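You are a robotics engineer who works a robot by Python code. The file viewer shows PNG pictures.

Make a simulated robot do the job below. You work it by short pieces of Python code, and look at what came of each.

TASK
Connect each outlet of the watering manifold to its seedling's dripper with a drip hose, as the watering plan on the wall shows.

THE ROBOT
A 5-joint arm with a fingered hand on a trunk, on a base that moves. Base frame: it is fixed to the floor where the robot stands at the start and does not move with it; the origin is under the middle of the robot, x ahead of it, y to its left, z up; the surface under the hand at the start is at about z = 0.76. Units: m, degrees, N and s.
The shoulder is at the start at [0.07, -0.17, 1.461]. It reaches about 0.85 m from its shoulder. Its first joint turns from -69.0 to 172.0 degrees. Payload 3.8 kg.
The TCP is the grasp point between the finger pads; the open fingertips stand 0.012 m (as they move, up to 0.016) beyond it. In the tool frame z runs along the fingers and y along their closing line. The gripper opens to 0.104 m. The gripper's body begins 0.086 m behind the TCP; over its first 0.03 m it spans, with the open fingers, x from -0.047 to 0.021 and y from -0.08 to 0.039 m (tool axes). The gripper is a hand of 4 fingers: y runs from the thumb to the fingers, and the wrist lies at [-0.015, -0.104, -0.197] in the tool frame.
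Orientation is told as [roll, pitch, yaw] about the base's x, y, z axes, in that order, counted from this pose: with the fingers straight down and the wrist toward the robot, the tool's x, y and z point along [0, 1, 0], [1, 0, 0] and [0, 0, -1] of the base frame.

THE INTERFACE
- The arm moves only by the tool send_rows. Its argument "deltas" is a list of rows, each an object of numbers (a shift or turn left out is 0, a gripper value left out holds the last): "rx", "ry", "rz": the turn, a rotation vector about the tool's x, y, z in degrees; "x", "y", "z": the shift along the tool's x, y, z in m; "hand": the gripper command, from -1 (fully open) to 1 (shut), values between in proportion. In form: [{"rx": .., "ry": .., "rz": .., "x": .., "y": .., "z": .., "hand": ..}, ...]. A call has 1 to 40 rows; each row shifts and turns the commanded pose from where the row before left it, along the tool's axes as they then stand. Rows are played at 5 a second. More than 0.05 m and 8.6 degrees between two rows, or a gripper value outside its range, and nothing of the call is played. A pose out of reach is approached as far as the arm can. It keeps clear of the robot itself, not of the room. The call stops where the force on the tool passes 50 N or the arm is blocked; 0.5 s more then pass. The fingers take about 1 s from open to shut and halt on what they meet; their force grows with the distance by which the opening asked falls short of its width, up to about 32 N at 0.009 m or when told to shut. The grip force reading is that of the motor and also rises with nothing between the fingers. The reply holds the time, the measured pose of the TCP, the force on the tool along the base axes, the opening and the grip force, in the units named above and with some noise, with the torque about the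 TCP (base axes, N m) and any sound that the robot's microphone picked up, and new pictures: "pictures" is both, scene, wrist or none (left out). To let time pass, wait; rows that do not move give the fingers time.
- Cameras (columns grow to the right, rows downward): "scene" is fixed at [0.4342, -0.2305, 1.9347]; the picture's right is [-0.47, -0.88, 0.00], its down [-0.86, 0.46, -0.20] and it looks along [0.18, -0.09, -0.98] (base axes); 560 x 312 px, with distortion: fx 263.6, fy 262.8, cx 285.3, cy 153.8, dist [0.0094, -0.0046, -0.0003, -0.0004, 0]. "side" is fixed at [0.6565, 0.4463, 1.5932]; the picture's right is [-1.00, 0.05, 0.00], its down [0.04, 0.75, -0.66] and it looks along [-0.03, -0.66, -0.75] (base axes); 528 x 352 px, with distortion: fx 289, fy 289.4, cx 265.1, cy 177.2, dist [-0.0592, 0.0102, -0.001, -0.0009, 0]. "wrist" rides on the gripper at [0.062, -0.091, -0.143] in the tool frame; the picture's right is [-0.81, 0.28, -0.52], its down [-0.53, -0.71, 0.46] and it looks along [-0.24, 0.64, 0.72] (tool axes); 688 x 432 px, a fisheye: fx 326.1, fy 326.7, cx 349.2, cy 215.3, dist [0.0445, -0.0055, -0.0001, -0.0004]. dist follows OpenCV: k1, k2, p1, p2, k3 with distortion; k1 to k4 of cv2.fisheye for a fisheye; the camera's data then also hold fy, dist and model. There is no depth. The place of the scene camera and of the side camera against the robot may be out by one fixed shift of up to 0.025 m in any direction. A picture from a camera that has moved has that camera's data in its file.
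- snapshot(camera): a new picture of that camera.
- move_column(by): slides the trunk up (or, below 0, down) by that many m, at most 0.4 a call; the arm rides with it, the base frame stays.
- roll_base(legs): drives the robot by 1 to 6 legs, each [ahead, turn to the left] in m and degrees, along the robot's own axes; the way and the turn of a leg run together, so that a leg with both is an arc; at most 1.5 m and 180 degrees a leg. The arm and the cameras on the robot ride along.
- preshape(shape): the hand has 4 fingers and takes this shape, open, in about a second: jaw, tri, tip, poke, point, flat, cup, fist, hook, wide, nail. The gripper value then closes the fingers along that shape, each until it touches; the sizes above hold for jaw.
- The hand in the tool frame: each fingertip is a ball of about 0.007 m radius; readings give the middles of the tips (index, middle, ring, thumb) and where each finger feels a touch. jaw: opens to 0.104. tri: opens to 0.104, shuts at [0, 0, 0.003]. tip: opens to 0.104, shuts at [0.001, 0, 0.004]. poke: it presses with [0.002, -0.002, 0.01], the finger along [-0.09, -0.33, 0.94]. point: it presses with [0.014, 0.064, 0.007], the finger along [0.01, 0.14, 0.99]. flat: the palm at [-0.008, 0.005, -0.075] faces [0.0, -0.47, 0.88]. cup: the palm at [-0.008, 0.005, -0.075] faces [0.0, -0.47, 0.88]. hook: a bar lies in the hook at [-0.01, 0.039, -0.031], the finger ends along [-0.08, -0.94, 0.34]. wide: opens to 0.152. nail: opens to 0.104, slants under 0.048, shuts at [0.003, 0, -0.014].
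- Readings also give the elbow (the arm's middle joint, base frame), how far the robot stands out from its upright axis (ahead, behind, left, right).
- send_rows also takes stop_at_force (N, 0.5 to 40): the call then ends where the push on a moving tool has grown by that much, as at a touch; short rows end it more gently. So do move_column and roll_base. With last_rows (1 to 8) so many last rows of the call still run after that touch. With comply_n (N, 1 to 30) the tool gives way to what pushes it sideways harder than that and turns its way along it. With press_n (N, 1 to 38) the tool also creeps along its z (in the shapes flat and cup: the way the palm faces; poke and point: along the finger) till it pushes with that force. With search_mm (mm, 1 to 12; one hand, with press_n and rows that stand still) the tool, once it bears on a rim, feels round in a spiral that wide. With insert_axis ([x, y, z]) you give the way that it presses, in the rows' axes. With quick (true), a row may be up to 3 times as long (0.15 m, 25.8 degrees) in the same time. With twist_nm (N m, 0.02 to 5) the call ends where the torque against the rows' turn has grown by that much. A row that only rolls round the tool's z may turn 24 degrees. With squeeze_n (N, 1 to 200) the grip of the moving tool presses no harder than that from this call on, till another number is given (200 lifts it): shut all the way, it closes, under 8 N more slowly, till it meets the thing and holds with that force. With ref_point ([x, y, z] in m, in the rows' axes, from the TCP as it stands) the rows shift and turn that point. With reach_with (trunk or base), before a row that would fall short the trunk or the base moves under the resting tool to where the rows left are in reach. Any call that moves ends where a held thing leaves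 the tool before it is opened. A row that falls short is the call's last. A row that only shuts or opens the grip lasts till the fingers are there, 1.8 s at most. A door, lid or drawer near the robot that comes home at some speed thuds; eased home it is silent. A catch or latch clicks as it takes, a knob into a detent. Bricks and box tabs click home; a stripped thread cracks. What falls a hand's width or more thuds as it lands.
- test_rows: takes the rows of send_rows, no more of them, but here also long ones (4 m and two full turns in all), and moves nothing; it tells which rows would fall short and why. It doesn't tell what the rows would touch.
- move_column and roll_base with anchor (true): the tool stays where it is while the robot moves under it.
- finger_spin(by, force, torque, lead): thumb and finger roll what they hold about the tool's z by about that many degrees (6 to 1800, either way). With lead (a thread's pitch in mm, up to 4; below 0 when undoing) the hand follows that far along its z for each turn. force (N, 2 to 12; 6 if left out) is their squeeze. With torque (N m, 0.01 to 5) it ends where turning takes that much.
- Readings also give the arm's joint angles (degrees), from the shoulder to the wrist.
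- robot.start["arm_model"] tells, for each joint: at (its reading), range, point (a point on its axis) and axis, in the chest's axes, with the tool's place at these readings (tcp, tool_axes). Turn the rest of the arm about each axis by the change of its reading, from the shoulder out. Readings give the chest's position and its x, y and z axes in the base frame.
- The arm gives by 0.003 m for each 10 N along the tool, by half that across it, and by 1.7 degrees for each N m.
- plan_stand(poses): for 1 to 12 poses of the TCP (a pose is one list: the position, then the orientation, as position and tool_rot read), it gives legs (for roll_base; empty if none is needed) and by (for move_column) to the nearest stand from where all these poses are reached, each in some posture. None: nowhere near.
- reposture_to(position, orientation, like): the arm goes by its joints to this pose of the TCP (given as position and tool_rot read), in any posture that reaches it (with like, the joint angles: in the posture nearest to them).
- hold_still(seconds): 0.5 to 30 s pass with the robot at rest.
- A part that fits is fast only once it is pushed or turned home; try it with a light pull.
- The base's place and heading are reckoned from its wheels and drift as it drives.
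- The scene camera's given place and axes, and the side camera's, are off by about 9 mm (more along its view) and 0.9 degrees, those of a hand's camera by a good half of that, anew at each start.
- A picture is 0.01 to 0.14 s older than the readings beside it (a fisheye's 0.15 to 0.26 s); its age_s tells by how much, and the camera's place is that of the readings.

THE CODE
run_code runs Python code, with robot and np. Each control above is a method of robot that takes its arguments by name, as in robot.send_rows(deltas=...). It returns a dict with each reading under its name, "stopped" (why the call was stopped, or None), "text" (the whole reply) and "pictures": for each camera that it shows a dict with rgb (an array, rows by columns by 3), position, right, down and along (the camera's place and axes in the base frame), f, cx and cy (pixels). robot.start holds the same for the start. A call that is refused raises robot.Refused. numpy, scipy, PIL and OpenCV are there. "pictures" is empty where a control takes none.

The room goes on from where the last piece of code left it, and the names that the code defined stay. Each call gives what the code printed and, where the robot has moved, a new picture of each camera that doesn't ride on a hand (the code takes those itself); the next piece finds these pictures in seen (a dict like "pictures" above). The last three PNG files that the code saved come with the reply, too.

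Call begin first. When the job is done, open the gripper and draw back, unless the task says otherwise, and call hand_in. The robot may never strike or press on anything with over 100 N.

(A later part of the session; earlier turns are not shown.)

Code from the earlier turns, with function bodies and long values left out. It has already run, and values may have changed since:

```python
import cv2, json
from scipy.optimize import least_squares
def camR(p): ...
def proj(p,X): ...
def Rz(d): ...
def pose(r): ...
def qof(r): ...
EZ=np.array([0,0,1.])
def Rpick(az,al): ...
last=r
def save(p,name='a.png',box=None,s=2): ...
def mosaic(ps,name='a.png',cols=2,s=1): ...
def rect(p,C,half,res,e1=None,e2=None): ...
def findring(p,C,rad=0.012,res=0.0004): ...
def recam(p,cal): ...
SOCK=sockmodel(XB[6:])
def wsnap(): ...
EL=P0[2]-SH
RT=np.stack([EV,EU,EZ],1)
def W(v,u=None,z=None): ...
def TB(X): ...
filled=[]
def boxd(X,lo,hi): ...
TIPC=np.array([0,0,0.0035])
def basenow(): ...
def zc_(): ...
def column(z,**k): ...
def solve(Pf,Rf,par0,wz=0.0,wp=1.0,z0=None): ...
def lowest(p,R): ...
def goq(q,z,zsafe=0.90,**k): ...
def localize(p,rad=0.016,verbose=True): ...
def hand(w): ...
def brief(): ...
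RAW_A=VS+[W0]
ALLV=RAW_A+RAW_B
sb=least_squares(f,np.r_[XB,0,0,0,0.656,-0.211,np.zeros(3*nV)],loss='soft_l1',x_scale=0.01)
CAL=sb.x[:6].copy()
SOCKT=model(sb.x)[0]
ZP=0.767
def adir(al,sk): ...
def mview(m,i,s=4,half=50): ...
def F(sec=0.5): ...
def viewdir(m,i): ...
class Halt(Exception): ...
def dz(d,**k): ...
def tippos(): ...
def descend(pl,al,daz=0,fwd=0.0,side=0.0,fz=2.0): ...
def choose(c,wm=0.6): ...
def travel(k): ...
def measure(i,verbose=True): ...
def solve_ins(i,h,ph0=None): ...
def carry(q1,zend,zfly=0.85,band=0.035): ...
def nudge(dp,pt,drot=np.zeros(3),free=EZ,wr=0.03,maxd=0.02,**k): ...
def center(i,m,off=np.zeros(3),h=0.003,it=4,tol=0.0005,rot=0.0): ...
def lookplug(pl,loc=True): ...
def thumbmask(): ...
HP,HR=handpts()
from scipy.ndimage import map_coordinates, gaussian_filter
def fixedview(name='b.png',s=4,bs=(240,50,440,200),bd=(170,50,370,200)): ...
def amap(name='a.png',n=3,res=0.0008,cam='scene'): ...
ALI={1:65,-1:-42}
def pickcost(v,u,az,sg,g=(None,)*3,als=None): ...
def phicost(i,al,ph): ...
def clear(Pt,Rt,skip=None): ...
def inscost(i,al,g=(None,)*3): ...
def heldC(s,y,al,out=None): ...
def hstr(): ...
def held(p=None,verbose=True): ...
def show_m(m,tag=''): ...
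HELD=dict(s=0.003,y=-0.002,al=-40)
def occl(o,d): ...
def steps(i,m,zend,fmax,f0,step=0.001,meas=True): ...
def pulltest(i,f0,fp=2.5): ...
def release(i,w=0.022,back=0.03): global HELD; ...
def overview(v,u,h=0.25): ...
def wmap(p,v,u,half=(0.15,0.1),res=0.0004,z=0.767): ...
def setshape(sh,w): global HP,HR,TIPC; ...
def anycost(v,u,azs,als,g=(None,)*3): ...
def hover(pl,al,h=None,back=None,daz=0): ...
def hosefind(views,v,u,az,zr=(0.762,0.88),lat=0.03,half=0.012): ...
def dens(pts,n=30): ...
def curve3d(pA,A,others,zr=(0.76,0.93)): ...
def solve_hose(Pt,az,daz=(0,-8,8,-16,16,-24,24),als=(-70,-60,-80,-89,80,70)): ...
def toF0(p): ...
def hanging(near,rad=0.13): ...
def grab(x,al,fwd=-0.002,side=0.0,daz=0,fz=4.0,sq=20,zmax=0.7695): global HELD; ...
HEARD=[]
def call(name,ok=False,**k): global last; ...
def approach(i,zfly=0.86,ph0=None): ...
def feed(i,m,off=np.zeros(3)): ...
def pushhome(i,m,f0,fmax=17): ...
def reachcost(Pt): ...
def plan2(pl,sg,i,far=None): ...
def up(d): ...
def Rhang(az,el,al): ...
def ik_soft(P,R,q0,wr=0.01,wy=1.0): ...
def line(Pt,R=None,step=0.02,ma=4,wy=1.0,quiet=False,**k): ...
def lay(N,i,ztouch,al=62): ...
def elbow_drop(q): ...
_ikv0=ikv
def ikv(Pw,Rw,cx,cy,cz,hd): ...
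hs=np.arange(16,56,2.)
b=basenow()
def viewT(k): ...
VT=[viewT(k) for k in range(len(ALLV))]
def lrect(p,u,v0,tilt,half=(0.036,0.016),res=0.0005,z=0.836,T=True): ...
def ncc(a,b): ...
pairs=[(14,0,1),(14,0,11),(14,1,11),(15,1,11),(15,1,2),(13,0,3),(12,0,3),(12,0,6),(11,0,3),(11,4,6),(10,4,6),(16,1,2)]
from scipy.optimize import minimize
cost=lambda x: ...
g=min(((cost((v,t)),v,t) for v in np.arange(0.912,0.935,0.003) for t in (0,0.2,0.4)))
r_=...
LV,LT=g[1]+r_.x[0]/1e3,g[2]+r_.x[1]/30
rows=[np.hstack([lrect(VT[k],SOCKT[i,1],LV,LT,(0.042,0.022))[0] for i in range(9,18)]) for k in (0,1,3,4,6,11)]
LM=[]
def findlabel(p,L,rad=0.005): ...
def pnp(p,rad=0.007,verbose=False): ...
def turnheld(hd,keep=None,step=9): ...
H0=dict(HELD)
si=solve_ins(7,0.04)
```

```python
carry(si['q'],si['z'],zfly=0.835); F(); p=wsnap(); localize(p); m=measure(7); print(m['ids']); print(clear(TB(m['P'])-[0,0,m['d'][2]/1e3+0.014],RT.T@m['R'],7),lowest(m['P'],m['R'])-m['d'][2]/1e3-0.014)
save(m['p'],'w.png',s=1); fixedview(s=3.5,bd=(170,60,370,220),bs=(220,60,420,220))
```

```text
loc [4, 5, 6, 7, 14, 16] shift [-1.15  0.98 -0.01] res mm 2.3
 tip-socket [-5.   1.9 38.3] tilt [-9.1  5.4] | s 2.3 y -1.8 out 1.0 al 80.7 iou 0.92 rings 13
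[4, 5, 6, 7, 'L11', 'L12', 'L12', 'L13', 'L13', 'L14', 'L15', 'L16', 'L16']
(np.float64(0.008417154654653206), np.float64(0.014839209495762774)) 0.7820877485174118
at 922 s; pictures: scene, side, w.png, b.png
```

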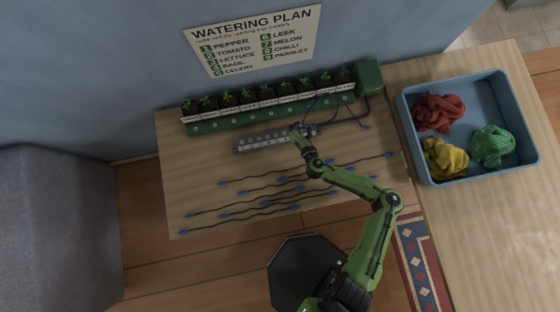

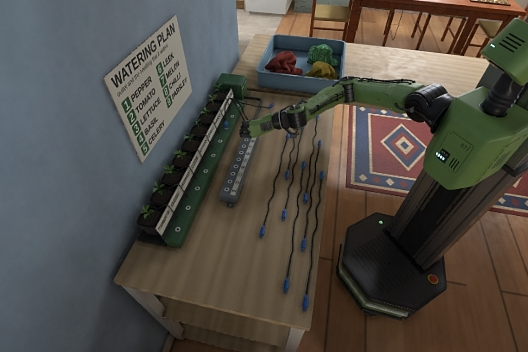

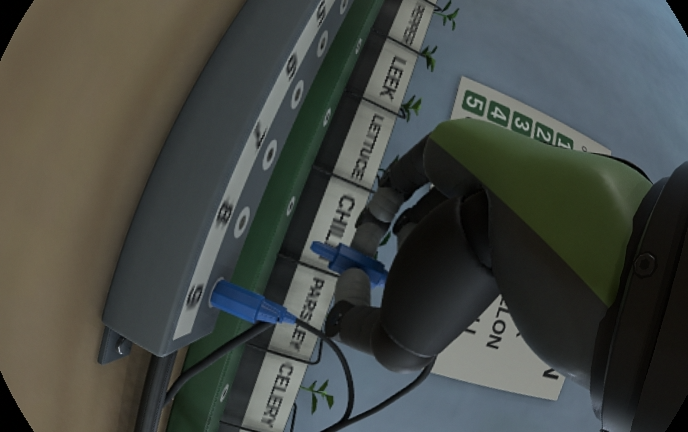

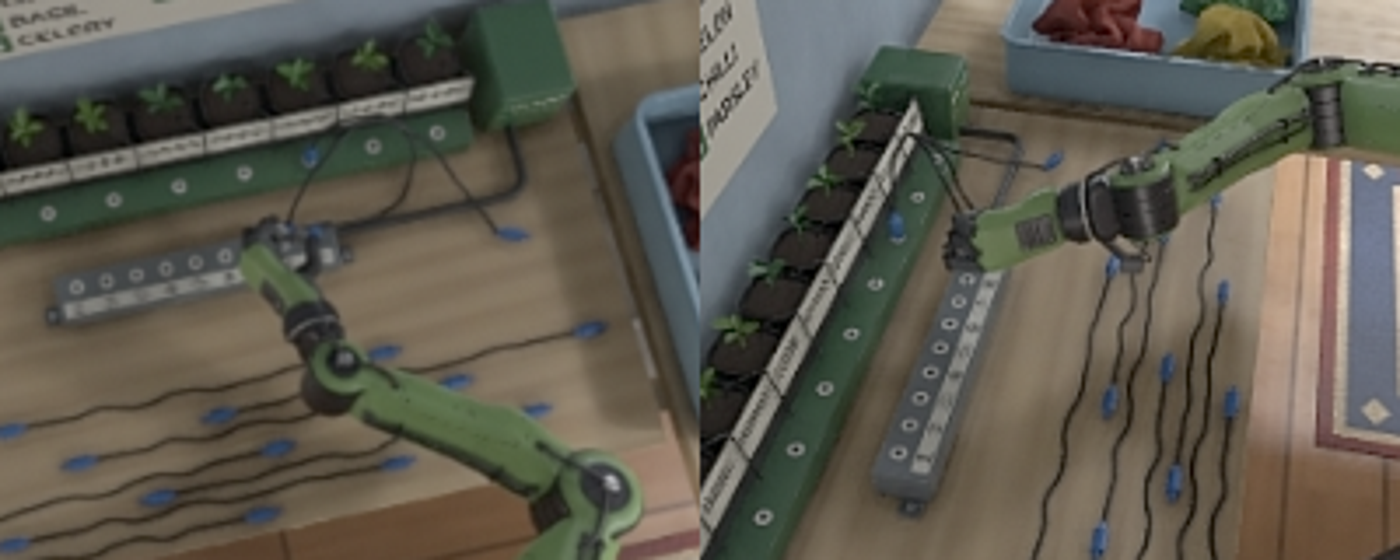

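```python
d=SOCK[7]-m['tip']; nudge(d*[1,1,0],m['pt'],0.28*np.cross(m['aw'],-EZ)); m=measure(7)
m=center(7,m,h=0.02); m=center(7,m,h=0.003); print(m['ids']); out=[mview(m,7)]; f0=F()
m,f=steps(7,m,-0.0055,2.0,f0); out.append(mview(m,7)); mosaic(out)
```

```text
tip-socket [ 0.3  0.7 38.7] tilt [-8.8  3.8] | s 2.3 y -1.9 out 1.0 al 81.0 iou 0.92 rings 13
centered tip-socket [-0.7  0.1 20.3] tilt [-9.4  3.9] | s 2.6 y -2.0 out 1.0 al 81.3 iou 0.92 rings 9
centered tip-socket [0.2 0.9 3.4] tilt [-8.7  3.5] | s 2.1 y -2.5 out 1.0 al 80.5 iou 0.93 rings 4
['L11', 'L12', 'L12', 'L16']
 2.4:(0.2,0.4,0.1) 1.4:(-0.3,0.1,0.2) 0.4:(0.7,0.7,0.2) -0.6:(1.4,1.1,3.6)
 tip-socket [ 1.2  0.2 -0.4] tilt [-6.1  2. ] | s 1.8 y -2.1 out 1.0 al 77.4 iou 0.92 rings 4
at 939 s; pictures: scene, side, a.png
```

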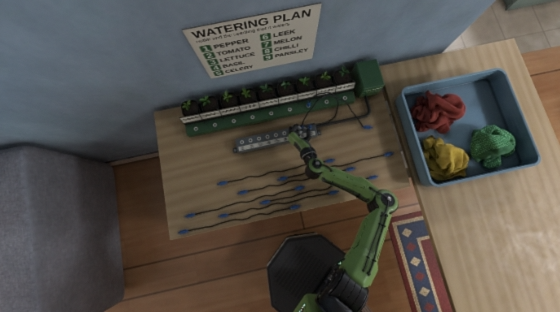

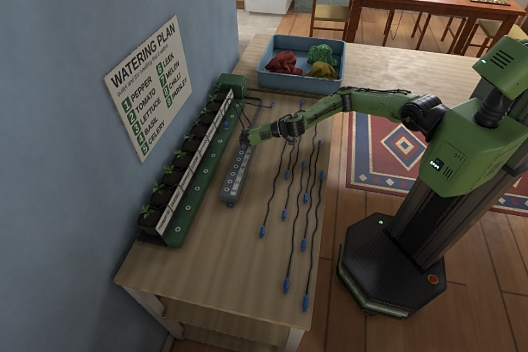

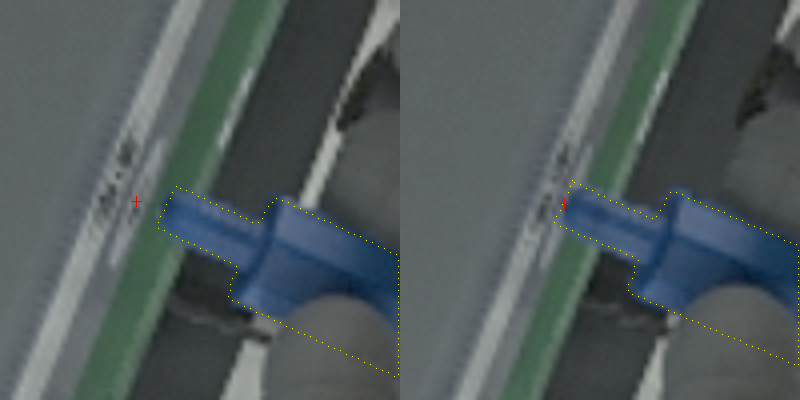

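```python
def follow(i,m,f,f0,tries=4,fmax=2.5):
    for k in range(tries):
        lat=f[:2]; n=np.linalg.norm(lat)
        if m['d'][2]<-4.0: return True,m,f
        if n<0.45: return False,m,f
        dz(0.001); nudge(RT@np.r_[lat/n*0.0013,0],m['pt']); m=measure(i,False); m,f=steps(i,m,-0.0058,fmax,f0)
    return m['d'][2]<-4.0,m,f
ent,m,f=follow(7,m,f,f0,3); print(ent); save(mview(m,7),s=1)
```

```text
-0.4:(0.4,0.0,1.2) -1.4:(0.1,-0.1,0.2) -2.4:(0.6,-0.3,1.2) -3.4:(0.4,-0.4,0.7) -4.4:(1.2,0.8,3.2)
 tip-socket [ 3.7  0.5 -2.3] tilt [-4.4  1.1] | s 0.3 y -2.1 out 1.0 al 75.7 iou 0.89 rings 4
 -3.3:(0.1,-0.5,2.0) -4.3:(0.6,-0.6,4.0)
 tip-socket [ 5.4  0.4 -3. ] tilt [-0.3 -1.2] | s 0.1 y -2.0 out 1.0 al 71.0 iou 0.88 rings 4
 -3.9:(-0.1,-0.5,4.8)
 tip-socket [ 5.5  0.4 -3.1] tilt [-1.1 -0.7] | s -0.0 y -1.9 out 1.0 al 72.0 iou 0.88 rings 4
False
at 954 s; pictures: scene, side, a.png
```

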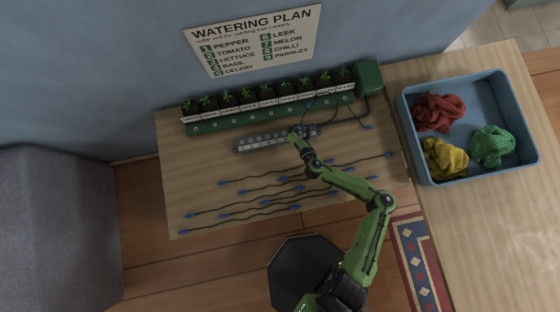

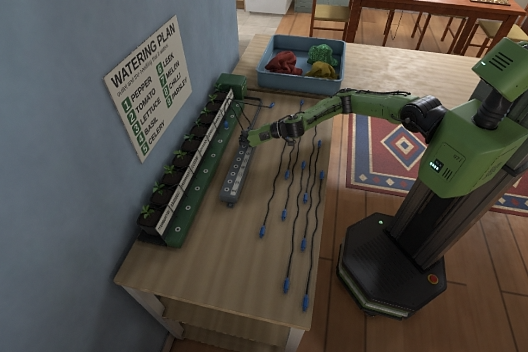

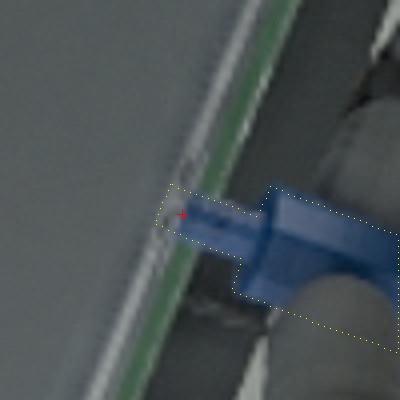

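```python
INHOLE=[False]
def occl(o,d):
    P,r=thumbmask()
    if HELD:
        a=adir(HELD['al'],0); C=HELD.get('C',TIPC)
        if HELD['al']<0: P=np.r_[P,[C-a*t for t in (0.023,0.026,0.029)]]; r=np.r_[r,[0.0012]*3]
        elif INHOLE[0]: P=np.r_[P,[C+a*t for t in (0.0185,0.021,0.024,0.027)]]; r=np.r_[r,[0.003]*4]
    X=P-o; t=d@X.T; dist=np.sqrt(np.maximum((X**2).sum(1)[None]-t**2,0)); return (dist<r+0.002).any(1)
INHOLE[0]=True; m=measure(7); m=measure(7)
ok,m=pushhome(7,m,f0); print('snapped',ok); save(m['p'],'w.png',s=1)
```

```text
tip-socket [ 4.6  0.7 -3.5] tilt [-3.   0.4] | s 0.4 y -2.1 out 1.0 al 74.2 iou 0.95 rings 4
 tip-socket [ 4.6  0.7 -3.5] tilt [-2.9  0.4] | s 0.4 y -2.1 out 1.0 al 74.1 iou 0.95 rings 4
push 7.5 9.7 9.8 12.7 16.8 14.3 16.8 20.8 F [ 1.  -1.7 20.8] tip-socket [ 7.   1.3 -5.1] tilt [ 4.8 -3.8] | s -2.8 y -2.3 out 1.0 al 65.6 iou 0.94 rings 3
snapped False
at 963 s; pictures: scene, side, w.png
```

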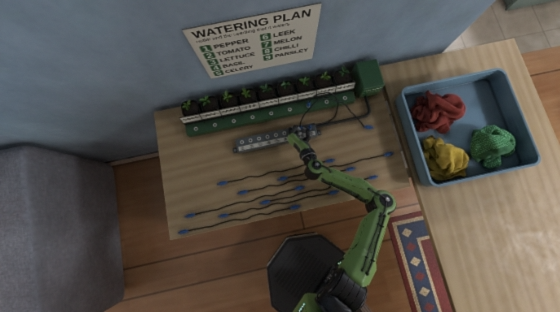

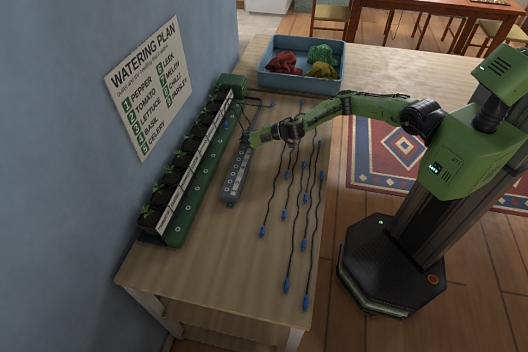

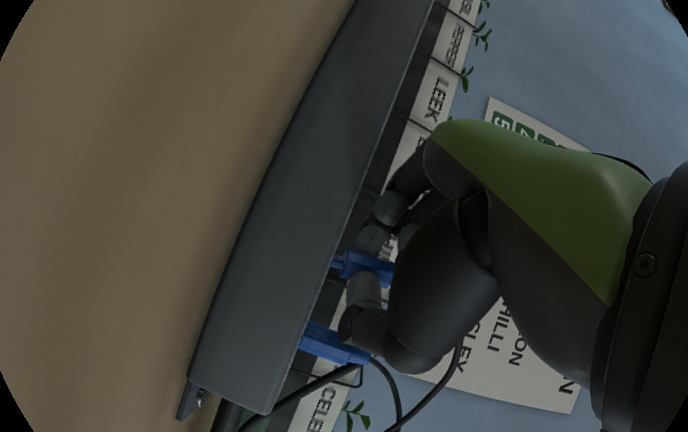

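```python
def unload(f0,ft=1.0):
    for k in range(10):
        f=(F()-f0)@RT
        if abs(f[2]-ft)<0.9: break
        dz(float(np.clip((f[2]-ft)*0.0004,-0.002,0.004)))
    return f
def gripoff(m,i): return (m['P']+m['R']@HELD['C']-SOCK[i])@RT*1e3
f=unload(f0); m=measure(7); print(f.round(1),'grip off',gripoff(m,7).round(1),m['ids'],'by reading',((pose(last)[0]+pose(last)[1]@HELD['C']-SOCK[7])@RT*1e3).round(1)); pnp(wsnap(),verbose=True); brief(); save(mview(m,7,5),s=1)
```

```text
tip-socket [ 7.2  1.8 -6.2] tilt [ 0.7 -1.6] | s -0.5 y -2.1 out 1.0 al 70.0 iou 0.95 rings 3
[-6.  -1.1  1.2] grip off [ 6.9  2.5 17.8] ['L11', 'L12', 'L12'] by reading [ 7.3  0.1 18.3]
pnp ['L11', 'L12', 'L12'] [-0.2   2.23  0.56  0.01 -0.04  0.06] res 0.18
contact_force: [-6.7, 0.4, 1.9] | mean force: [-6.28, 0.23, 0.89] | moment: [0.02, -0.02, 0.07] | fingertips: [[0.0033, 0.0085, -0.0141], [-0.0082, -0.0018, -0.0593], [-0.0255, -0.0031, -0.0662], [0.0008, -0.0118, -0.0161]] | touch: [[0.0031, 0.0054, -0.015], -, -, [0.0025, -0.0079, -0.0164]] | stops so far: 9, the hardest at 54 N
at 968 s; pictures: scene, side, a.png
```

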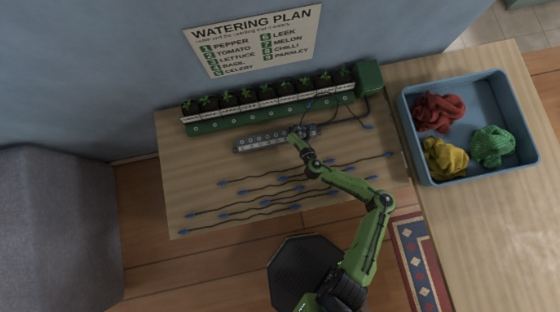

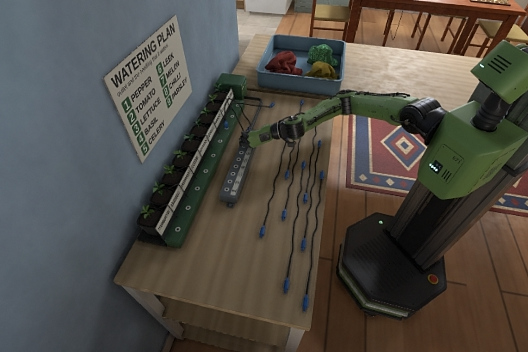

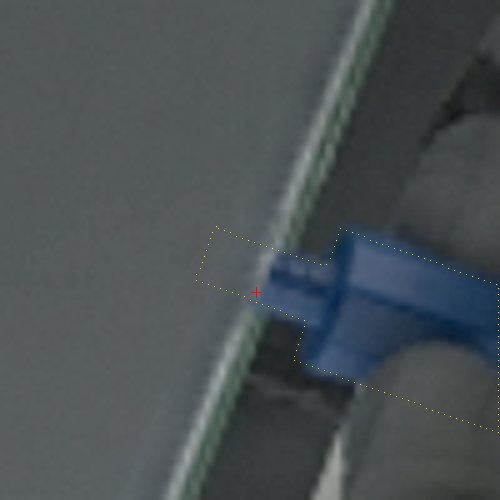

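```python
def recenter(i,m,f0,bias=(1.0,0.3),tol=1.3,it=3):
    for k in range(it):
        g=gripoff(m,i)[:2]-bias
        if np.linalg.norm(g)<tol: break
        g=g*min(1,4/np.linalg.norm(g)); nudge(-RT@np.r_[g,0]/1e3,HELD['C'],stop_at_force=12); f=(F()-f0)@RT; m=measure(i,False); print('  recentre: grip',gripoff(m,i).round(1),'F',f.round(1))
    return m
def pushhome(i,m,f0,fmax=16):
    HEARD.clear(); log=''; extra=0; INHOLE[0]=True; m=measure(i,False); m=recenter(i,m,f0)
    for k in range(24):
        dz(-0.0015); f=(F()-f0)@RT; log+=f' {f[2]:.1f}'
        if any('snap' in h for h in HEARD):
            extra+=1
            if extra>1: break
            continue
        if f[2]>fmax or np.linalg.norm(f[:2])>7: break
        if k%3==2:
            m=measure(i,False); m=recenter(i,m,f0,tol=2.5,it=1)
    m=measure(i,False); show_m(m,'push'+log+f' F {f.round(1)} grip {gripoff(m,i).round(1)}'); return any('snap' in h for h in HEARD),m
ok,m=pushhome(7,m,f0); print('snapped',ok); save(mview(m,7,4),s=1)
```

```text
recentre: grip [ 4.1  0.8 18.1] F [2.3 4.  3.1]
  recentre: grip [ 2.5  0.8 18.3] F [4.8 3.9 3.2]
  recentre: grip [ 1.9  0.9 18.1] F [6.6 6.5 2.9]
push 5.0 F [7.  5.8 5. ] grip [ 1.7  1.1 18.2] tip-socket [ 2.3  0.2 -5.8] tilt [ 1.4 -2.2] | s -1.1 y -0.9 out 1.0 al 68.8 iou 0.93 rings 4
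snapped False
at 974 s; pictures: scene, side, a.png
```

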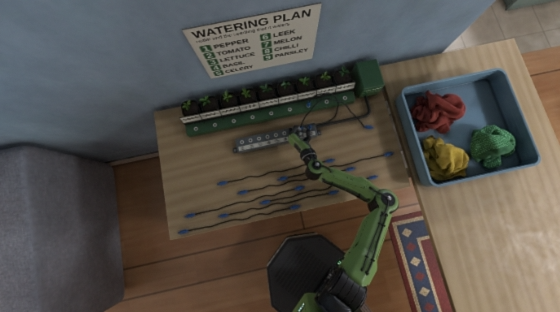

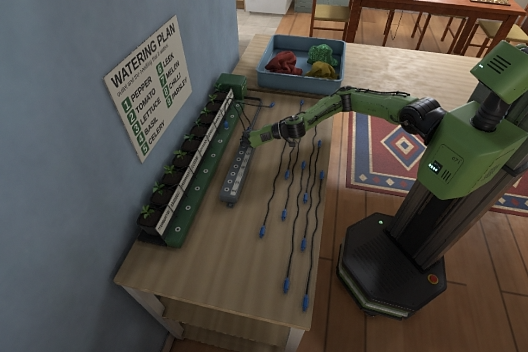

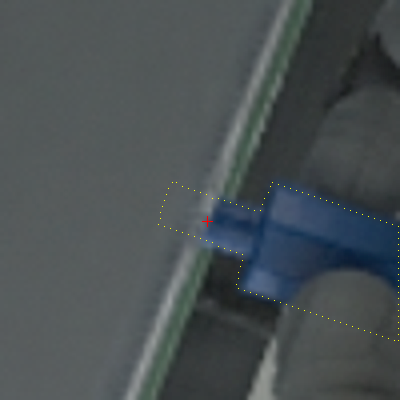

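```python
def nullside(f0,tol=1.0,it=4,gain=0.00035):
    f=(F()-f0)@RT
    for k in range(it):
        if np.linalg.norm(f[:2])<tol: break
        d=f[:2]*gain; n=np.linalg.norm(d); d*=np.clip(n,0.0005,0.002)/n; nudge(RT@np.r_[d,0],HELD['C'],stop_at_force=12); f=(F()-f0)@RT
    return f
f=nullside(f0); m=measure(7); print(f.round(1),gripoff(m,7).round(1),last['moment'])
HEARD.clear()
for k in range(9):
    dz(-0.001); f=nullside(f0,tol=1.3,it=2); m=measure(7,False); print(f.round(1),'grip',gripoff(m,7).round(1),hstr(),np.array(last['moment'])@RT)
    if HEARD or f[2]>14: break
save(mview(m,7,4),s=1)
```

```text
tip-socket [ 5.3  1.3 -5.6] tilt [ 2.5 -3. ] | s -2.0 y -2.1 out 1.0 al 67.7 iou 0.93 rings 3
[ 0.2 -0.2  4.2] [ 4.2  2.5 18.3] [0.15, -0.02, 0.01]
[ 1.  -0.8  5.5] grip [ 4.   2.6 18.4] s -2.3 y -2.2 out 1.0 al 66.3 iou 0.94 [ 0.1263 -0.0077 -0.02  ]
[ 0.3 -0.8  8.3] grip [ 4.   2.9 17.8] s -2.7 y -2.3 out 1.0 al 65.9 iou 0.94 [ 0.1359 -0.0052  0.01  ]
[ 0.9 -1.4 12. ] grip [ 4.2  3.3 18.5] s -2.8 y -2.3 out 1.0 al 63.5 iou 0.94 [0.1514 0.0921 0.02  ]
[ 0.2  0.1 13. ] grip [ 4.   3.  18.3] s -3.1 y -2.2 out 1.0 al 63.3 iou 0.94 [0.1875 0.1121 0.03  ]
[-0.4 -0.7 14.5] grip [ 4.2  3.  18.1] s -3.2 y -2.2 out 1.0 al 63.4 iou 0.93 [0.2023 0.0953 0.05  ]
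at 990 s; pictures: scene, side, a.png
```

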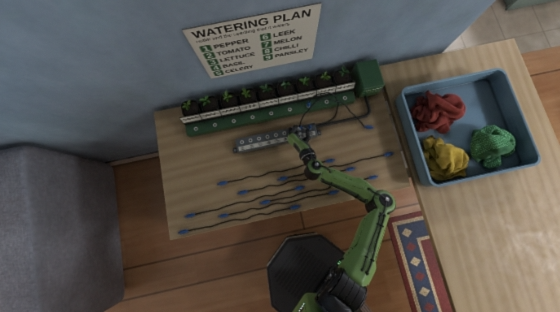

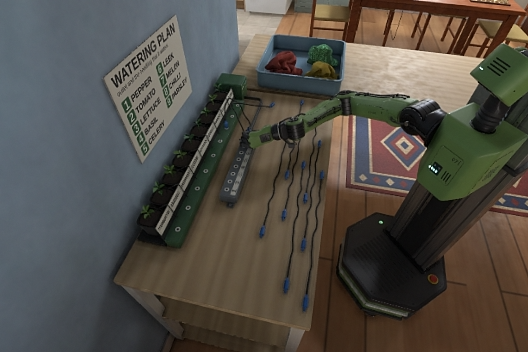

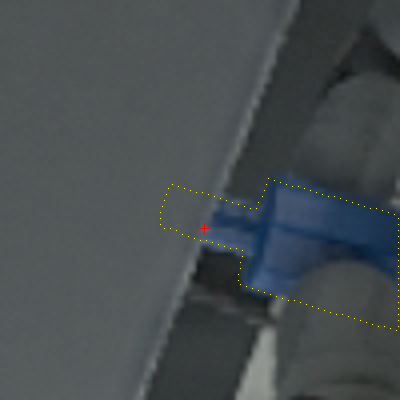

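```python
def wrench(f0,n=2):
    fs=[];ms=[]
    for k in range(n): fs.append(F()-f0); ms.append(last['moment'])
    f=np.mean(fs,0); P,R=pose(last); M=np.mean(ms,0)-np.cross(R@HELD['C'],f); d=R[:,2]*[1,1,0]; d/=np.linalg.norm(d)
    return f@RT,M@d,M@np.cross(EZ,d),d
def relax(f0,it=7,verbose=True):
    for k in range(it):
        f,md,my,d=wrench(f0)
        if verbose: print('  F',f.round(1),'M skew %.3f pivot %.3f'%(md,my))
        if np.linalg.norm(f[:2])<1.1 and abs(md)<0.035: break
        dp=f[:2]*0.00035; n=np.linalg.norm(dp); dp=dp*np.clip(n,0.0005,0.002)/n if n>0.0003 else dp*0
        nudge(RT@np.r_[dp,0],HELD['C'],d*np.radians(np.clip(md*25,-3,3)) if abs(md)>0.03 else np.zeros(3),stop_at_force=12)
    return f
f=unload(f0,2.0); f=relax(f0); m=measure(7); print(gripoff(m,7).round(1),'y tilt',np.degrees(m['R'][2,1]).round(1)); save(mview(m,7,4),s=1)
```

```text
F [-3.3 -0.9  2.6] M skew 0.034 pivot -0.001
  F [-0.6 -0.3  4.5] M skew 0.056 pivot -0.015
  F [-1.1  0.1  3.6] M skew 0.047 pivot 0.000
  F [-2.6 -0.5  0.6] M skew 0.037 pivot -0.029
  F [1.4 1.7 2.6] M skew 0.051 pivot -0.026
  F [-0.2 -1.3  2.3] M skew 0.008 pivot -0.001
  F [-0.  -1.5  2.4] M skew 0.036 pivot -0.034
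 tip-socket [ 4.9  1.1 -5.9] tilt [4.8 0.5] | s -2.0 y -2.0 out 1.0 al 64.5 iou 0.94 rings 4
[ 2.9  0.8 18.1] y tilt 2.9
at 1005 s; pictures: scene, side, a.png
```

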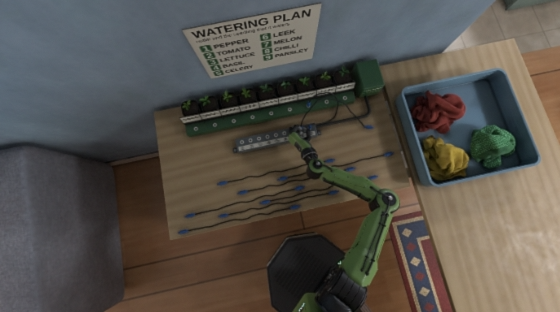

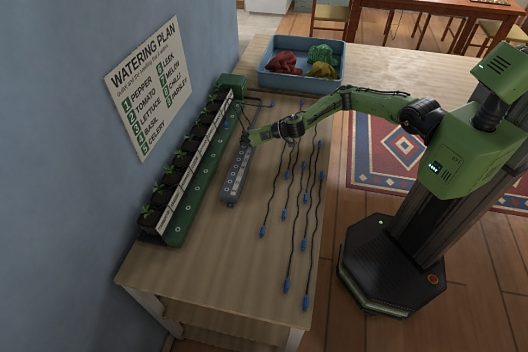

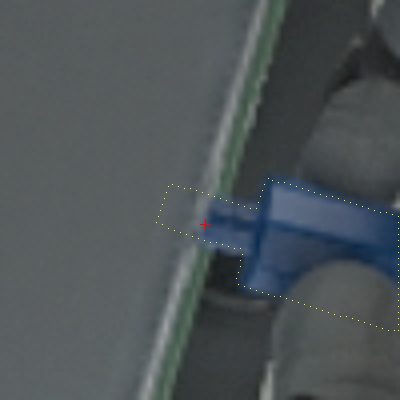

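```python
HEARD.clear()
for k in range(10):
    dz(-0.0013); f=relax(f0,it=2,verbose=False); f,md,my,d=wrench(f0,1); m=measure(7,False); print(f.round(1),'M %.3f %.3f'%(md,my),'grip',gripoff(m,7).round(1),hstr(),'ytilt',np.degrees(m['R'][2,1]).round(1))
    if HEARD or f[2]>16: break
brief(); save(mview(m,7,4),s=1)
```

```text
[-1.2 -1.1  3.4] M 0.049 -0.050 grip [ 2.8  1.  18.1] s -2.3 y -2.0 out 1.0 al 61.1 iou 0.94 ytilt 3.9
[ 0.9 -0.1  6.6] M 0.065 -0.071 grip [ 4.3  1.9 18.7] s -2.6 y -2.1 out 1.0 al 59.9 iou 0.94 ytilt 4.4
[ 1.4 -1.3  9.9] M 0.048 -0.043 grip [ 3.9  1.8 18.8] s -3.1 y -2.1 out 1.0 al 58.1 iou 0.94 ytilt 5.0
[-0.6 -0.1 11.7] M 0.024 -0.055 grip [ 4.4  1.6 18.4] s -2.9 y -1.9 out 1.0 al 59.3 iou 0.94 ytilt 5.0
[-0.4 -1.4 14.2] M 0.007 -0.049 grip [ 4.1  1.2 16.4] s -3.1 y -1.9 out 1.0 al 60.1 iou 0.95 ytilt 5.7
[-0.7 -1.4 15.2] M 0.000 -0.039 grip [ 3.2  0.9 16.5] s -3.1 y -1.8 out 1.0 al 60.2 iou 0.94 ytilt 5.6
SOUND heard: snap
[-0.5  0.1 10. ] M 0.012 -0.009 grip [ 4.8  0.1 13.5] s -2.9 y -1.4 out 1.0 al 64.4 iou 0.91 ytilt 5.2
contact_force: [-0.6, 0.0, 9.7] | mean force: [-0.69, 0.06, 9.7] | moment: [0.08, 0.09, -0.01] | fingertips: [[0.0041, 0.009, -0.0144], [-0.0082, -0.0018, -0.0593], [-0.0255, -0.0031, -0.0662], [0.0011, -0.0119, -0.0161]] | touch: [[0.0029, 0.005, -0.0145], -, -, [0.0024, -0.0067, -0.0145]] | stops so far: 9, the hardest at 54 N
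at 1037 s; pictures: scene, side, a.png
```

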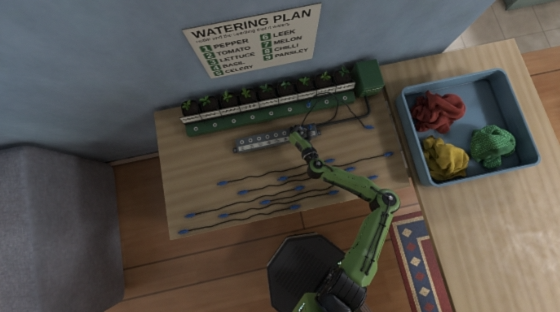

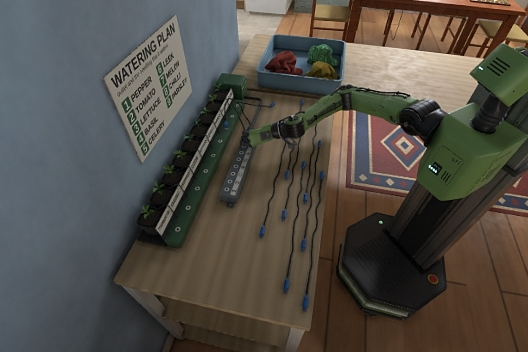

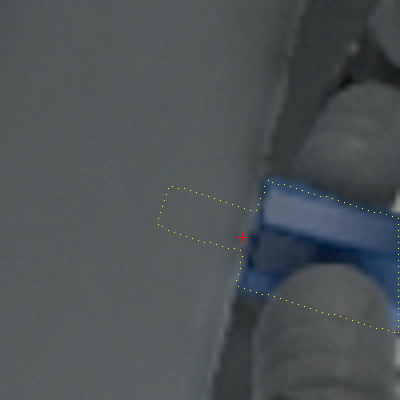

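```python
dz(-0.0012); print((F()-f0).round(1)); print(pulltest(7,f0)); INHOLE[0]=False; release(7); up(0.15); goq([-20,70,125,-50,40],1.38,zsafe=0.95); amap()
```

```text
[-0.8 -0.1 12. ]
pull 2.5 -2.9 tip-socket [  6.9   2.2 -11.3] tilt [2.7 4.5] | s -1.6 y -1.4 out 1.0 al 66.3 iou 0.94 rings 3
True
at 1057 s; pictures: scene, side, a.png
```

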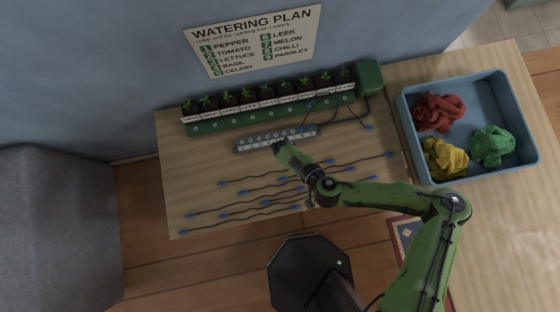

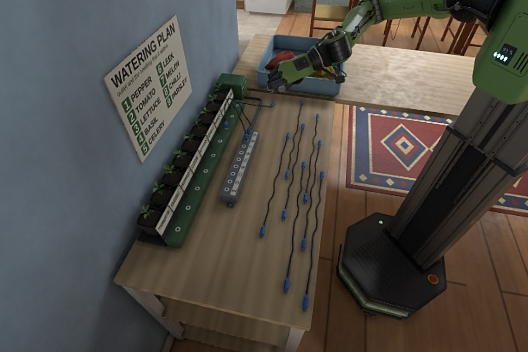

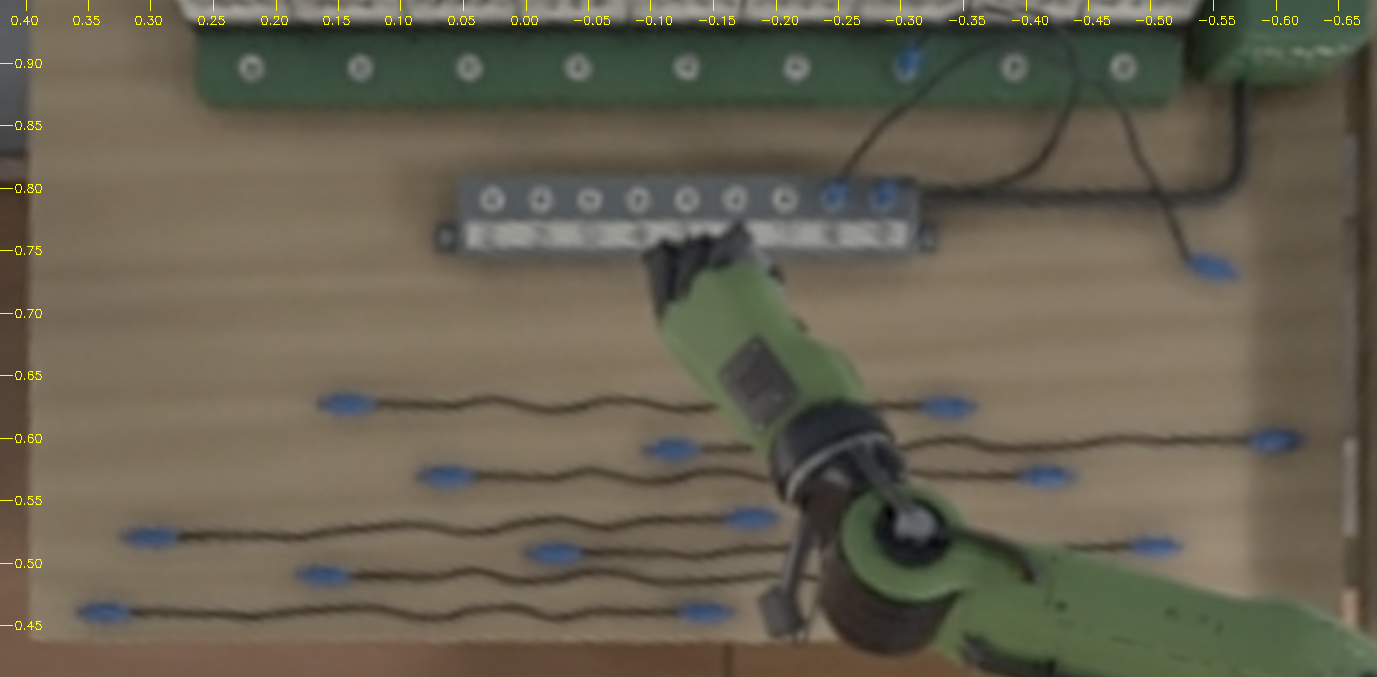

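```python
pl=(0.737,-0.55,-110); tg=(0.695,-0.55,-97)
c1=anycost(pl[0],pl[1],[pl[2]],[-45,-52,-60,-68]); cp=pickcost(*tg,-1)[0]; ci=inscost(14,ALI[-1]); print([(int(ph),round(phicost(14,ALI[-1],ph)[3]*1e3)) for ph in range(-50,51,10)],(c1+cp+ci).min())
k=choose(c1+cp+ci); travel(k); setshape('tip',0.022)
def best_al(x,als):
    o=[(solve(lambda R:W(x[0],x[1],ZP+0.002)-R@TIPC,lambda a:Rpick(x[2],a),al,wp=3),al) for al in als]; s,al=min(o,key=lambda t:t[0]['c']); return s['par']
al=best_al(pl,(-45,-52,-60,-68)); s=hover(pl,al); x,iou,pc=lookplug(pl); save(pc,'w.png',s=0.8); assert iou>0.75
def slide(x,al,tg,fwd=0.0,side=0.0):
    s,f0=descend(x,al,fwd=fwd,side=side,fz=3.0)
    if tippos()[2]>0.7715: raise Halt('tips too high')
    call('send_rows',deltas=[{'hand':1.0},{},{}],squeeze_n=8); dz(0.0035); z=tippos()[2]
    try: line([tg[0],tg[1],z+0.001],Rpick(tg[2],s['par']),step=0.006,ma=2,stop_at_force=5)
    except Halt as e:
        print(e)
        if 'left the tool' not in str(e): raise
    call('send_rows',deltas=[{'hand':hand(0.022)},{},{}]); dz(0.05)
slide(x,al,tg); setshape('nail',0.024); s=hover(tg,-41); x,iou,pc=lookplug(tg); save(pc,'a.png',s=0.8)
```

```text
[(-50, 11), (-40, 10), (-30, 9), (-20, 6), (-10, 5), (0, 0), (10, -6), (20, -12), (30, -16), (40, -19), (50, -21)] 0.6459537140012542
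stand 0.10 -0.06 38 cost 0.98 1.10
base [ 0.1032 -0.059  38.3307]
loc: no rings
plug [   0.7392   -0.5484 -107.2553] iou 0.92 rings 0
al -45.0 err (array([ 0.4, -1.5, -0.3]), array([-0.2, -0.2, -0.1])) tip z 0.7687 F [-0.2 -0.8  3.7] touch [[0.0043, 0.0198, 0.0116], None, None, [0.0029, -0.0216, 0.0125]]
at [ 0.694 -0.548  0.771] q [-33.  61.  68. -50.  59.] ang err 0
plug [  0.6916  -0.547  -95.5094] iou 0.92 rings 1
at 1098 s; pictures: scene, side, w.png, a.png
```

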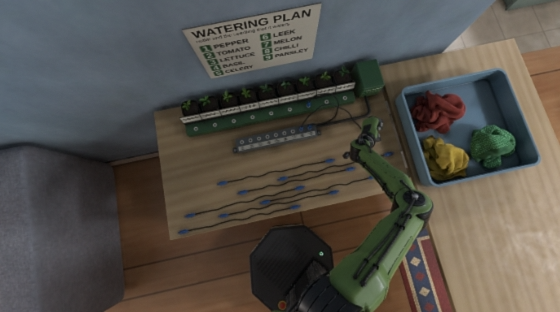

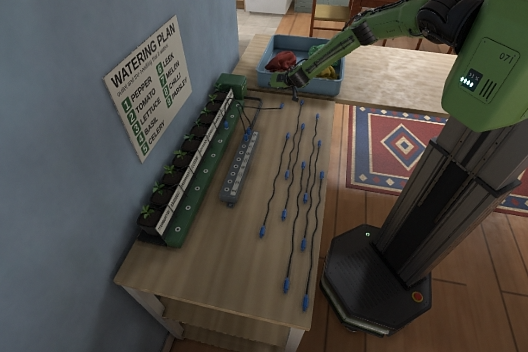

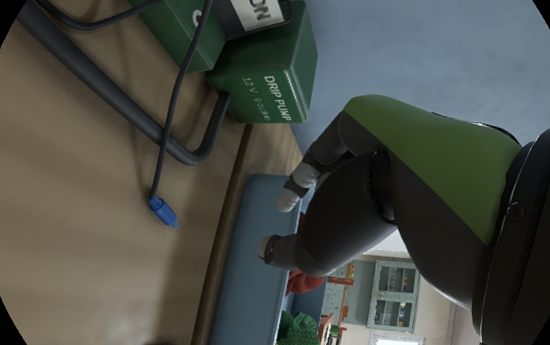

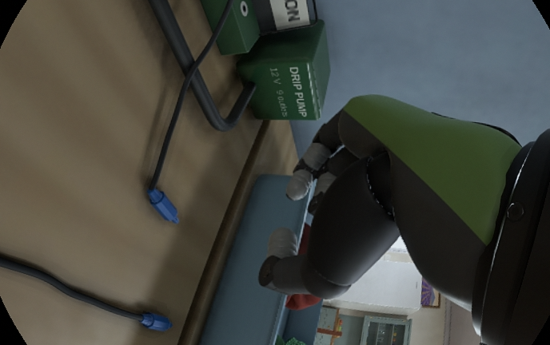

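```python
RIGID={15,7}
def clear(Pt,Rt,skip=None):
    X=Pt+HP@Rt.T; hard=[boxd(X,(0.917,-0.515,0),(1.1,0.26,0.83)),boxd(X,(0.922,-0.515,0),(1.1,0.26,0.857)),boxd(X,(0.94,-0.515,0),(1.1,0.26,0.92)),boxd(X,(0.88,-0.64,0),(1.1,-0.53,0.875)),boxd(X,(0.3,-1.2,0),(0.92,-0.69,0.87)),X[:,2]-0.76,
        boxd(X,(0.743,-0.31,0),(0.802,0.052,0.7962))+0.005,boxd(X,(0.862,-0.515,0),(0.93,0.26,0.7962))+0.005,boxd(X,(0.779,-0.575,0),(0.792,-0.3,0.782))]; soft=[np.full(len(X),.1)]
    for i in filled:
        if i==skip: continue
        s=SOCKT[i]; dh=np.hypot(X[:,0]-s[0],X[:,1]-s[1])
        hard.append(np.hypot(dh,np.maximum(X[:,2]-0.826,0))-0.0072); soft.append(np.hypot(dh,np.maximum(X[:,2]-(0.87 if i in RIGID else 0.835),0))-0.003)
    return (np.min(hard,0)-HR).min(),(np.min(soft,0)-HR).min()
print([(int(ph),round(phicost(14,-40,ph)[3]*1e3),round(phicost(14,-40,ph)[4]*1e3)) for ph in range(-54,1,6)])
grab(x,-40,fwd=-0.002); si=solve_ins(14,0.03)
```

```text
[(-54, 11, 18), (-48, 11, 14), (-42, 11, 13), (-36, 11, 9), (-30, 11, 4), (-24, 9, -1), (-18, 6, -8), (-12, 2, -11), (-6, -2, -11), (0, -6, -4)]
al -42.0 err (array([-1.2,  1.3, -1.9]), array([-0. , -0.3, -0.1])) tip z 0.7671 F [-0.7 -0.2  5.7] touch [[0.0054, 0.0151, -0.0074], None, None, [0.0072, -0.0152, -0.0084]]
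tips [0.0031, 0.0114, -0.013] [0.0021, -0.0131, -0.0143] touch [[0.0015, 0.0061, -0.0111], None, None, [0.0008, -0.0078, -0.0119]]
held s 5.2 y -1.2 out 1.3 al -41.7 iou 0.89
ins {'c': np.float64(0.343), 'q': array([ 13.16 ,  49.555,  87.095, -79.378, 123.161]), 'z': np.float64(1.152), 'ph': np.float64(-31.5), 'hard': np.float64(0.014), 'soft': np.float64(0.004)}
at 1117 s; pictures: scene, side, a.png
```

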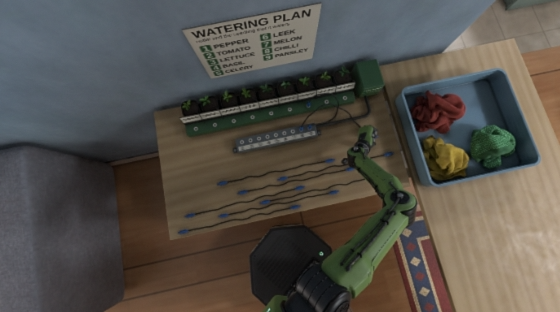

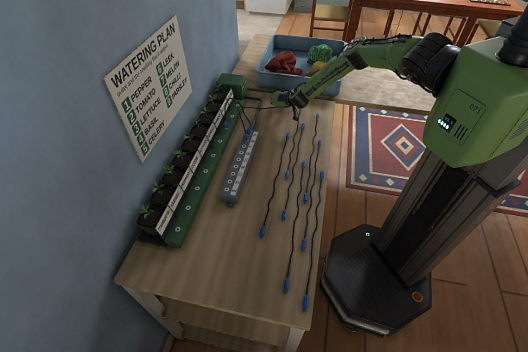

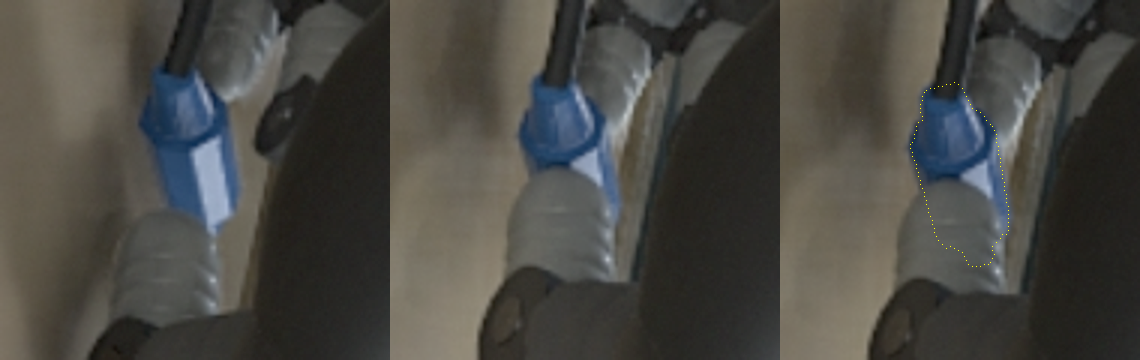

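```python
carry(si['q'],si['z']+0.11,zfly=0.95); F(1.0); p=held(); save(p,'w.png',s=0.9); fixedview(s=3.5,bd=(170,50,370,190),bs=(220,60,420,200))
```

```text
held s 6.0 y -1.2 out 1.8 al -40.5 iou 0.93
at 1135 s; pictures: scene, side, w.png, b.png
```

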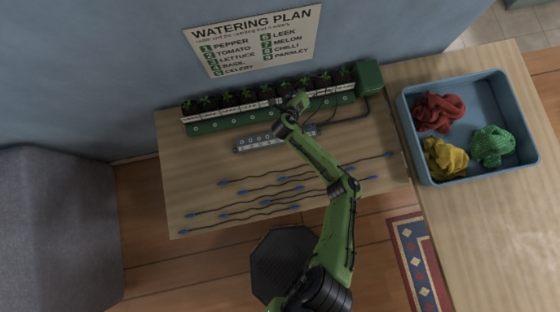

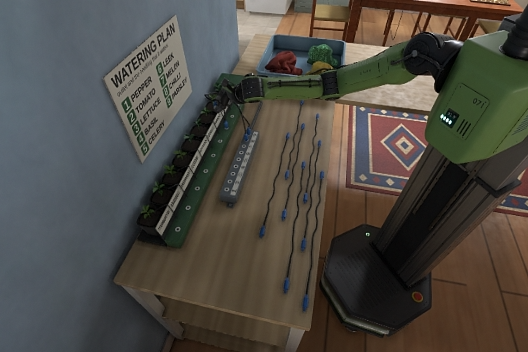

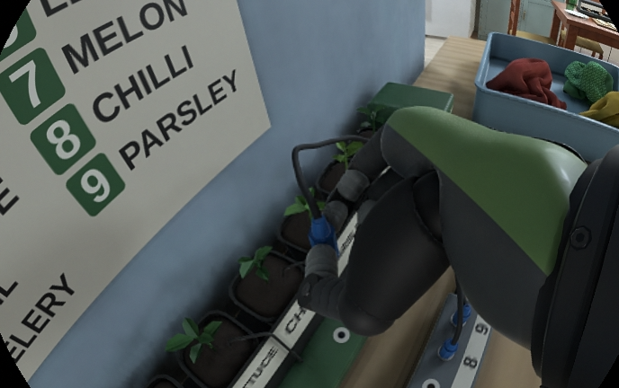

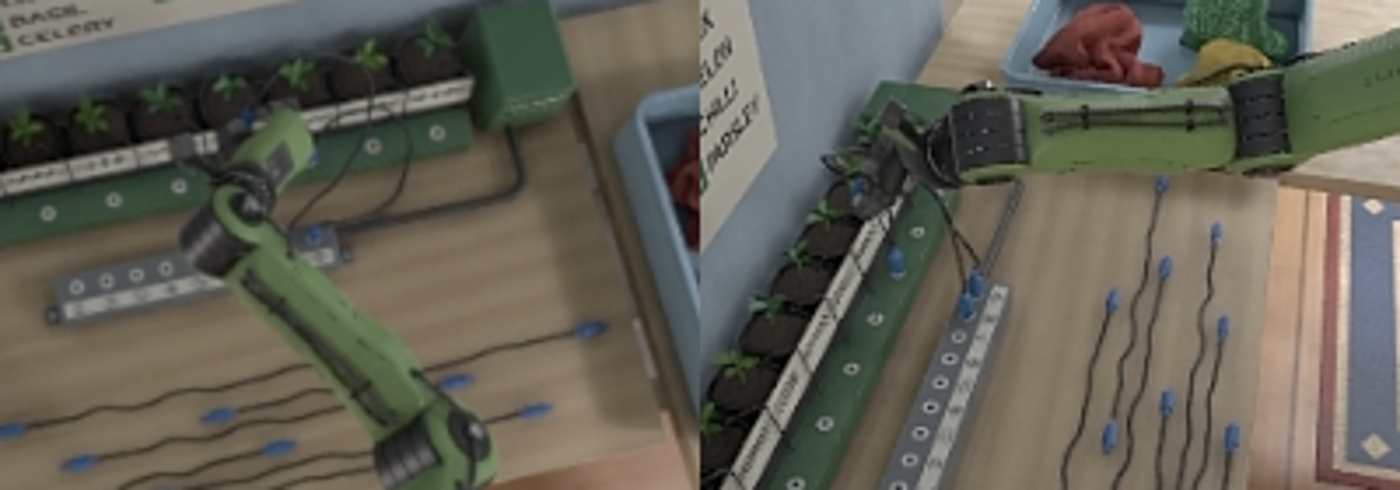

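```python
def aimoff(i,m):
    if HELD['al']<0: return RT@[0.0006,0,0]
    return viewdir(m,i)*0.0032
def down_to(si,i):
    column(si['z'],stop_at_force=4)
    if last['stopped']: raise Halt('touch on the way down')
    F(); p=wsnap(); localize(p,verbose=False); m=measure(i)
    if np.linalg.norm(m['d'][:2])>19: raise Halt('far off')
    return m
def enter(i,m,rot=1.0,extra=np.zeros(3)):
    INHOLE[0]=False; off=aimoff(i,m)+extra; m=center(i,m,off=off,h=0.014,rot=rot,tol=0.001); m=center(i,m,off=off,h=0.003,tol=0.0006); f0=F()
    neg=HELD['al']<0; zc=-0.002 if neg else 0.0; z0=(m['P']+m['R']@HELD['C'])[2]-m['d'][2]/1e3   # grip height at which the tip is level with the ring
    for k in range(4):
        m,f=steps(i,m,zc-0.0035,3.0,f0); depth=z0+zc-(m['P']+m['R']@HELD['C'])[2]
        if depth>0.0024 or (f[2]<3 and np.linalg.norm(f[:2])<4): return True,m,f0
        n=np.linalg.norm(f[:2])
        if n<0.5 or k==3: break
        dz(0.0012); nudge(RT@np.r_[f[:2]/n*0.0011,0],m['pt']); m=measure(i,False)
    return False,m,f0
def home(i,f0,fmax=17):
    HEARD.clear(); INHOLE[0]=True; log=''; relax(f0,it=3,verbose=False); snap_=False
    for k in range(20):
        dz(-0.0014); snap_=any('snap' in h for h in HEARD)
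        if snap_: break
        f=(F()-f0)@RT
        if f[2]>5 or np.linalg.norm(f[:2])>1.8: f=relax(f0,it=2,verbose=False)
        log+=f' {f[2]:.1f}'; snap_=any('snap' in h for h in HEARD)
        if snap_ or f[2]>fmax or np.linalg.norm(f[:2])>7: break
        if k%4==3: held(verbose=False)
    if snap_: dz(-0.002)
    f=(F()-f0)@RT; m=measure(i,False); show_m(m,'push'+log+f' F {f.round(1)} grip {gripoff(m,i).round(1)} ytilt {np.degrees(m["R"][2,1]):.1f}'); return snap_,m
def finish(i,m,rot=1.0):
    ent,m,f0=enter(i,m,rot); globals().update(m=m,f0=f0)
    if not ent: save(mview(m,i),s=1); raise Halt('did not enter')
    ok,m=home(i,f0); globals().update(m=m)
    if not ok: save(mview(m,i),s=1); raise Halt('no snap')
    if not pulltest(i,f0): raise Halt('pull test failed')
    INHOLE[0]=False; release(i); F(); save(wsnap(),'w.png',s=0.9); print('DONE socket',i,'filled',filled)
m=down_to(si,14); finish(14,m)
```

```text
tip-socket [-0.3 -1.9 33. ] tilt [1.9 0.7] | s 5.5 y -1.2 out 1.6 al -39.3 iou 0.93 rings 3
centered tip-socket [-0.4  0.1 13.7] tilt [-1.2 -0.5] | s 6.2 y -1.2 out 1.9 al -40.4 iou 0.93 rings 5
centered tip-socket [0.4 0.  2.8] tilt [-1.3 -0.5] | s 6.1 y -1.2 out 1.9 al -40.6 iou 0.93 rings 6
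 1.8:(-0.0,-0.3,0.3) 0.8:(0.1,-0.3,0.3) -0.2:(0.2,-0.4,0.4) -1.2:(0.3,0.1,0.5) -2.2:(0.1,-0.7,1.2) -3.2:(0.2,-0.8,2.4) -4.2:(1.1,-2.4,1.5) -5.2:(0.8,-1.9,1.7) -6.2:(1.3,-2.7,2.1)
 tip-socket [ 1.7 -1.  -4.5] tilt [-1.3 -0.5] | s 5.3 y -1.2 out 2.2 al -40.6 iou 0.93 rings 7
SOUND heard: snap
push 2.5 3.6 5.0 6.5 7.5 8.9 9.9 8.6 F [-1.6 -1.8 11.6] grip [ 1.6 -0.2 10.2] ytilt 1.9 tip-socket [  1.9  -0.9 -13.7] tilt [ 0.8 -1.8] | s 5.3 y -1.4 out 1.4 al -39.5 iou 0.93 rings 8
pull 5.7 -0.9 -1.4 -2.6 tip-socket [  2.5  -1.7 -14.2] tilt [ 0.9 -1.6] | s 7.0 y -1.6 out 2.3 al -39.0 iou 0.93 rings 7
DONE socket 14 filled [15, 8, 7, 14]
at 1207 s; pictures: scene, side, w.png
```

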